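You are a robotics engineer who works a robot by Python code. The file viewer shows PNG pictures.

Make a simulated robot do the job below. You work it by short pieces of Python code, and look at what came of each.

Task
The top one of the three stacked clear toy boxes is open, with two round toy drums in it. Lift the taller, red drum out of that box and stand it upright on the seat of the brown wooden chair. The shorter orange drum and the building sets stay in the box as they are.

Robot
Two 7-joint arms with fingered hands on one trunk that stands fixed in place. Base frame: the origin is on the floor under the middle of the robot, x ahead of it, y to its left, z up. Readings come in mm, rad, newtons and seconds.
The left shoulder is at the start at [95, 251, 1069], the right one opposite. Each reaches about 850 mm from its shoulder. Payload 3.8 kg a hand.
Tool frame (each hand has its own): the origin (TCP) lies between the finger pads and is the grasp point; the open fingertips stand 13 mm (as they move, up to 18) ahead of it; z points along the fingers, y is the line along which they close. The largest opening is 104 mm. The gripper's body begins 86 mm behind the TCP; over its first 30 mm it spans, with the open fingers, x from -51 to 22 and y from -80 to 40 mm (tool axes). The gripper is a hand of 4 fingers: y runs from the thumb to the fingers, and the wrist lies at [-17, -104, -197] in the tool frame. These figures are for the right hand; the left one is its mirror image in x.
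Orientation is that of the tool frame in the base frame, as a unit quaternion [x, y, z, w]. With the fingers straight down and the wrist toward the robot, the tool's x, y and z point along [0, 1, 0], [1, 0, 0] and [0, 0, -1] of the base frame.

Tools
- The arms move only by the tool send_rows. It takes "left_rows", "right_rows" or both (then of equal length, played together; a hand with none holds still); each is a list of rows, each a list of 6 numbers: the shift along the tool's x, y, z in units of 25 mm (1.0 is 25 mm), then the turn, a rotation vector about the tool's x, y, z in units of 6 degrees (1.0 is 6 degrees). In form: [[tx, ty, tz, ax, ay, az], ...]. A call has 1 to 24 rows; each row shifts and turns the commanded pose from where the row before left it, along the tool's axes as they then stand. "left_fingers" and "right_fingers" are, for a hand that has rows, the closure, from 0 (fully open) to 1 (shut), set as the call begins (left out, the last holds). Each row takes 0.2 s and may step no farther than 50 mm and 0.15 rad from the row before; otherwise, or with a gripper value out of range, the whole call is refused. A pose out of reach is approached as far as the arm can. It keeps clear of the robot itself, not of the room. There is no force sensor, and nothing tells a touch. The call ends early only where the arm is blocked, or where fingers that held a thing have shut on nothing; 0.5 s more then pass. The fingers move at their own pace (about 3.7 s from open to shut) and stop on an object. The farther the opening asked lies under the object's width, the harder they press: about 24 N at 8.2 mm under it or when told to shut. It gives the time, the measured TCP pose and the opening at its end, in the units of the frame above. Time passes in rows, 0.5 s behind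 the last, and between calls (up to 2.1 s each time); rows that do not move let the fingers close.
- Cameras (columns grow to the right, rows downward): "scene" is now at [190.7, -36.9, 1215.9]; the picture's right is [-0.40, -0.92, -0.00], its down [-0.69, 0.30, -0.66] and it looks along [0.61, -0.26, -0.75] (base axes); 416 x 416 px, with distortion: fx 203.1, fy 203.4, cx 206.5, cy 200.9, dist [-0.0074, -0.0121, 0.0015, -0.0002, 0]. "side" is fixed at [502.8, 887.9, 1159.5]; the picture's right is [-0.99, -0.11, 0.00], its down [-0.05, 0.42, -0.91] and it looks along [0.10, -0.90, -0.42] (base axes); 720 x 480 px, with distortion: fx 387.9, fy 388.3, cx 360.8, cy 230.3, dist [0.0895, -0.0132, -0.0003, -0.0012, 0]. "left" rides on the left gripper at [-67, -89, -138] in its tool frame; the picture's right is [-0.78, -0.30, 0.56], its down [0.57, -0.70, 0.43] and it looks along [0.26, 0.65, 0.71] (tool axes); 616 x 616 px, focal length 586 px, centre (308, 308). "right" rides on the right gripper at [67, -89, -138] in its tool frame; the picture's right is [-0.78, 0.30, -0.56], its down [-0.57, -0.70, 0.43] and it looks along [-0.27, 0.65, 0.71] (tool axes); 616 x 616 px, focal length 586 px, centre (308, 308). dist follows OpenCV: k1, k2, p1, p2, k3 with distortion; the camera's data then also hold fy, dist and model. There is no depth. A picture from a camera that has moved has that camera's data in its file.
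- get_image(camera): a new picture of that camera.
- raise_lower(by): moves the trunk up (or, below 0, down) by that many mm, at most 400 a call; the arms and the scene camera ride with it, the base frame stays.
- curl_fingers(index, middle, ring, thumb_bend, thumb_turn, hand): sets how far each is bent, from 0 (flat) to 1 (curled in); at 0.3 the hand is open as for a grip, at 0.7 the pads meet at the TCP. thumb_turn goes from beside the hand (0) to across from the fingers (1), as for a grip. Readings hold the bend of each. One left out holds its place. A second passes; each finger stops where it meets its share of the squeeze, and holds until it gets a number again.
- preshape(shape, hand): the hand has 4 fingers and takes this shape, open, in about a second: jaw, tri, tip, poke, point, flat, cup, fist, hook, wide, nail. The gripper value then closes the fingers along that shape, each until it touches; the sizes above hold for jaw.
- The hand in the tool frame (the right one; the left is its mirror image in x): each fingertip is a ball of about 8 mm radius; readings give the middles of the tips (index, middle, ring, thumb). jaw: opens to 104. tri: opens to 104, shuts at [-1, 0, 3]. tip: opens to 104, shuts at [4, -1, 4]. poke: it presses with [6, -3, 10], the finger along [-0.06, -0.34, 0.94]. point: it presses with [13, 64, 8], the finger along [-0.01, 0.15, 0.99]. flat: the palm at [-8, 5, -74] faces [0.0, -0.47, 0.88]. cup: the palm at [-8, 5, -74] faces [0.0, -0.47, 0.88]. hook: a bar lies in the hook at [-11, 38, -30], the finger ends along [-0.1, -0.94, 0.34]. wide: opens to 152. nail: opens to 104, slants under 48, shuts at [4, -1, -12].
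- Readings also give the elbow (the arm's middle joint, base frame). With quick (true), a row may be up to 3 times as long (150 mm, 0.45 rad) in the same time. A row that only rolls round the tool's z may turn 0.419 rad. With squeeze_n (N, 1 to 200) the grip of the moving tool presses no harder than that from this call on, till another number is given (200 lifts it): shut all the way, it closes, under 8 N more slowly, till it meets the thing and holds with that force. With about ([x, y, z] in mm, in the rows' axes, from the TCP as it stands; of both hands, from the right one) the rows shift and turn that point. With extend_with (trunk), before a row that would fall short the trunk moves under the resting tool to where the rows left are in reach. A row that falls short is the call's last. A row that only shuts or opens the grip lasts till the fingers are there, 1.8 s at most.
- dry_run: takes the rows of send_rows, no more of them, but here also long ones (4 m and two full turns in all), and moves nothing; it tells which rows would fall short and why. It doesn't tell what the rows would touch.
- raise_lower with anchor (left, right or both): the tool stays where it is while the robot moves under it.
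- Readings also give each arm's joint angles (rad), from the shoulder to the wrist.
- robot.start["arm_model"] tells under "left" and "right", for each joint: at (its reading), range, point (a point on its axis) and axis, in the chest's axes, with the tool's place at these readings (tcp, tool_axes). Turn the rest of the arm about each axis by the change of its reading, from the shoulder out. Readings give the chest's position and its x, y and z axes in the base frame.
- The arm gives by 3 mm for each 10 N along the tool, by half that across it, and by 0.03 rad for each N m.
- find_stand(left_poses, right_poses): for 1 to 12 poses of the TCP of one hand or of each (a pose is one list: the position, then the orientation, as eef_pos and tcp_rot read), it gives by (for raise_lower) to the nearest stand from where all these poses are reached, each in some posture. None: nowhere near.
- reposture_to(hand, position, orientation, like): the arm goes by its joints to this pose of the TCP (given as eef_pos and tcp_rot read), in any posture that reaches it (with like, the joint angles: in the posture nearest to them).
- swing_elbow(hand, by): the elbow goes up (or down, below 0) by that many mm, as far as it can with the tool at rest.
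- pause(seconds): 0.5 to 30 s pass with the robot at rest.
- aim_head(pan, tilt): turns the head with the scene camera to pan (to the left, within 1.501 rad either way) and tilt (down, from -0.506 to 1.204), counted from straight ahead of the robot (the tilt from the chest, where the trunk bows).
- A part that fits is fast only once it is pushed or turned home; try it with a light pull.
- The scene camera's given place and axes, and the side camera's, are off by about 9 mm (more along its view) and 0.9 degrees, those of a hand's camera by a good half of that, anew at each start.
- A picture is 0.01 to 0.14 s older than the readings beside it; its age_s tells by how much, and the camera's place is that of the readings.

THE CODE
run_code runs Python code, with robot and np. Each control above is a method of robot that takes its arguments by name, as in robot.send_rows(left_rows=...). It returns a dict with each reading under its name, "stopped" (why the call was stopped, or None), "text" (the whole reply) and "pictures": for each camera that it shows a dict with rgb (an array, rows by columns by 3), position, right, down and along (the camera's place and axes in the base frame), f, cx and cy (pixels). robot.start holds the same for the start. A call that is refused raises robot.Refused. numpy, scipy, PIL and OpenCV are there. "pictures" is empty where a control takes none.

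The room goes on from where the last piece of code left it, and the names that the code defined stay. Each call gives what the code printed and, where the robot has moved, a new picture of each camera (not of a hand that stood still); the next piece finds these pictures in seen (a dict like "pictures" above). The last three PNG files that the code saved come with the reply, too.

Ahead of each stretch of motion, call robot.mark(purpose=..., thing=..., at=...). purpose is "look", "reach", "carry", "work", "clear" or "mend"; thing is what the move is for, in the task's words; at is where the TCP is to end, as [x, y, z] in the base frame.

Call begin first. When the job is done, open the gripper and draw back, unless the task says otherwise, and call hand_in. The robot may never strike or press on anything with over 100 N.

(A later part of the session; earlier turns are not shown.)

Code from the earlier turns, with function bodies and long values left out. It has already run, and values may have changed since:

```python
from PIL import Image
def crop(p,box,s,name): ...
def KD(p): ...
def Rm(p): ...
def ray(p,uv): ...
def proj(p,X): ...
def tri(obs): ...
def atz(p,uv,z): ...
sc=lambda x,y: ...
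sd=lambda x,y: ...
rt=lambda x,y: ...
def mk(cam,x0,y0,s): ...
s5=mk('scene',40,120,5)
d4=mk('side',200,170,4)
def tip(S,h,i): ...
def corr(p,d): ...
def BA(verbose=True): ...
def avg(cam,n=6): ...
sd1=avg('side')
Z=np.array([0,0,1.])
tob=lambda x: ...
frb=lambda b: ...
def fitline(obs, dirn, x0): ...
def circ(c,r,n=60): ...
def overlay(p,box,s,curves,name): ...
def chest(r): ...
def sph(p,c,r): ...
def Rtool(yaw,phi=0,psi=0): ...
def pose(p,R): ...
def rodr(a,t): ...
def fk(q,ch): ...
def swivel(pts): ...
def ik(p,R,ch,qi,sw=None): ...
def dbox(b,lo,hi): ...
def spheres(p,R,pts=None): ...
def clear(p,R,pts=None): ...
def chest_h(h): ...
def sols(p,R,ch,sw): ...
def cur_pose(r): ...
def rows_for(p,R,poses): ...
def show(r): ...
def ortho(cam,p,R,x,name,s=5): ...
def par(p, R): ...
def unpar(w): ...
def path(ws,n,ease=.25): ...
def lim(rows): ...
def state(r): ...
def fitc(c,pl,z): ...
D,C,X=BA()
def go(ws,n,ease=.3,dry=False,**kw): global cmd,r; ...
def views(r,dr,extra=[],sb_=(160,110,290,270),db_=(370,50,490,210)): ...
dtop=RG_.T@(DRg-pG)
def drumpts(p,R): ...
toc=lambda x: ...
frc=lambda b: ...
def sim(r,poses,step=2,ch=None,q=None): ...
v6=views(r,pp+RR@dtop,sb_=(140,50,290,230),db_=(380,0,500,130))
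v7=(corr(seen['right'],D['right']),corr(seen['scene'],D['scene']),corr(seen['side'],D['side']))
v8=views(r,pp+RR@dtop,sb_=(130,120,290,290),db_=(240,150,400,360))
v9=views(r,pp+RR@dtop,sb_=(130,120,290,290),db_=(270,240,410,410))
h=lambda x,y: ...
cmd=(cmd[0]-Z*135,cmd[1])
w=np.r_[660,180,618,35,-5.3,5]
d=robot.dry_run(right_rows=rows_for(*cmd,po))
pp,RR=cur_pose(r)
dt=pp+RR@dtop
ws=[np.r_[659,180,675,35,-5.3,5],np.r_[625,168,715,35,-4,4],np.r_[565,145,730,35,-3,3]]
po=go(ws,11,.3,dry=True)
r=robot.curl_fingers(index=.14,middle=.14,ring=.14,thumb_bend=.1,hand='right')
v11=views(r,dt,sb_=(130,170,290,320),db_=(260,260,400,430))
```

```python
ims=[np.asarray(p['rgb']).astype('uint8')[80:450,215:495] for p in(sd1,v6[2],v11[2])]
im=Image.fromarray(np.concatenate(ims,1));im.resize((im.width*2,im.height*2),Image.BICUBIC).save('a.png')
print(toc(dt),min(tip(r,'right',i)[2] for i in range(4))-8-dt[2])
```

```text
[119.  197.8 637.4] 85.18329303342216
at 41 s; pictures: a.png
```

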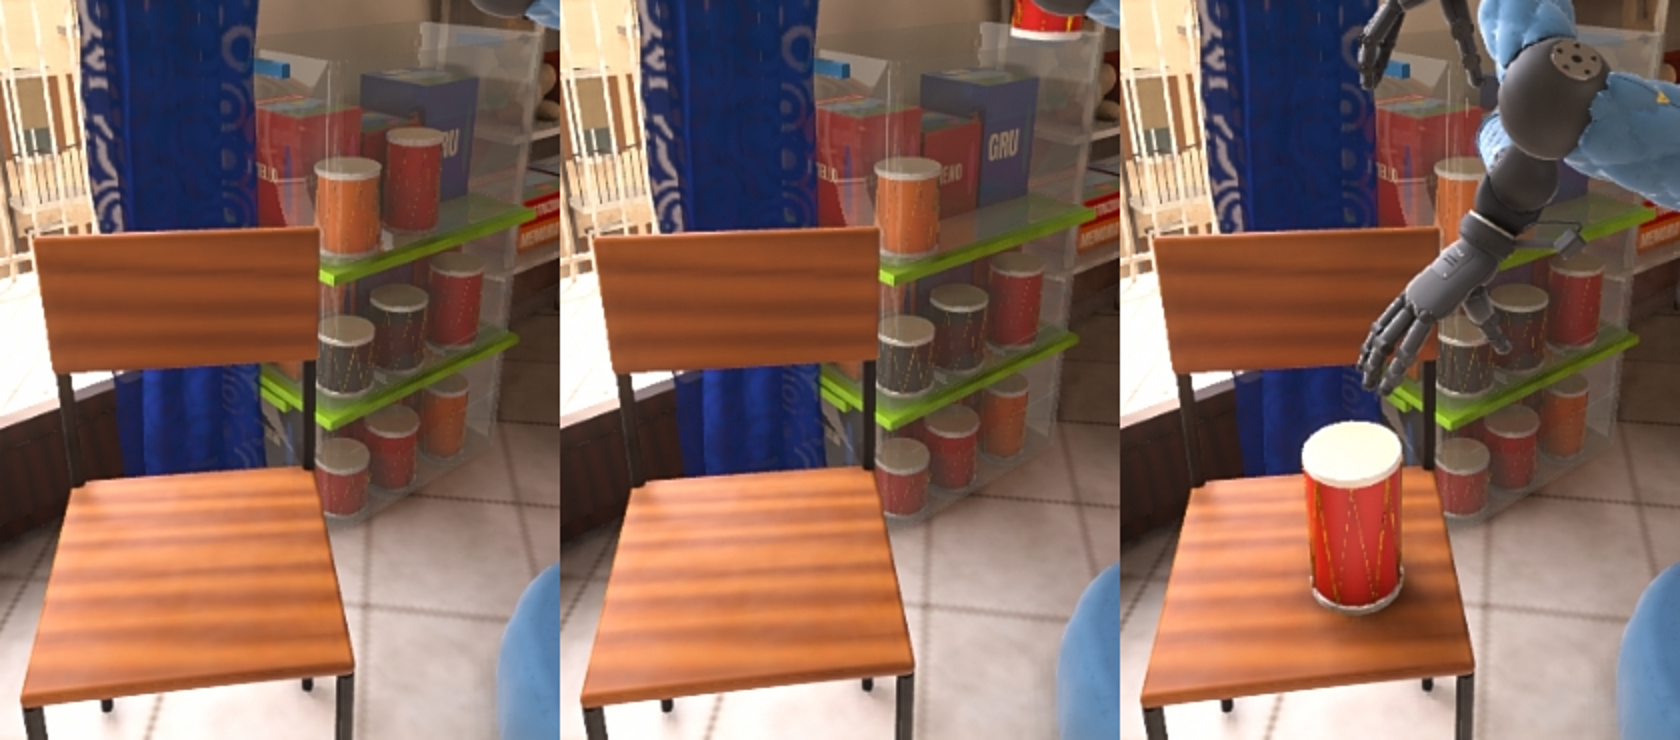

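Request:
hand_in()

```text
Handed in.
```

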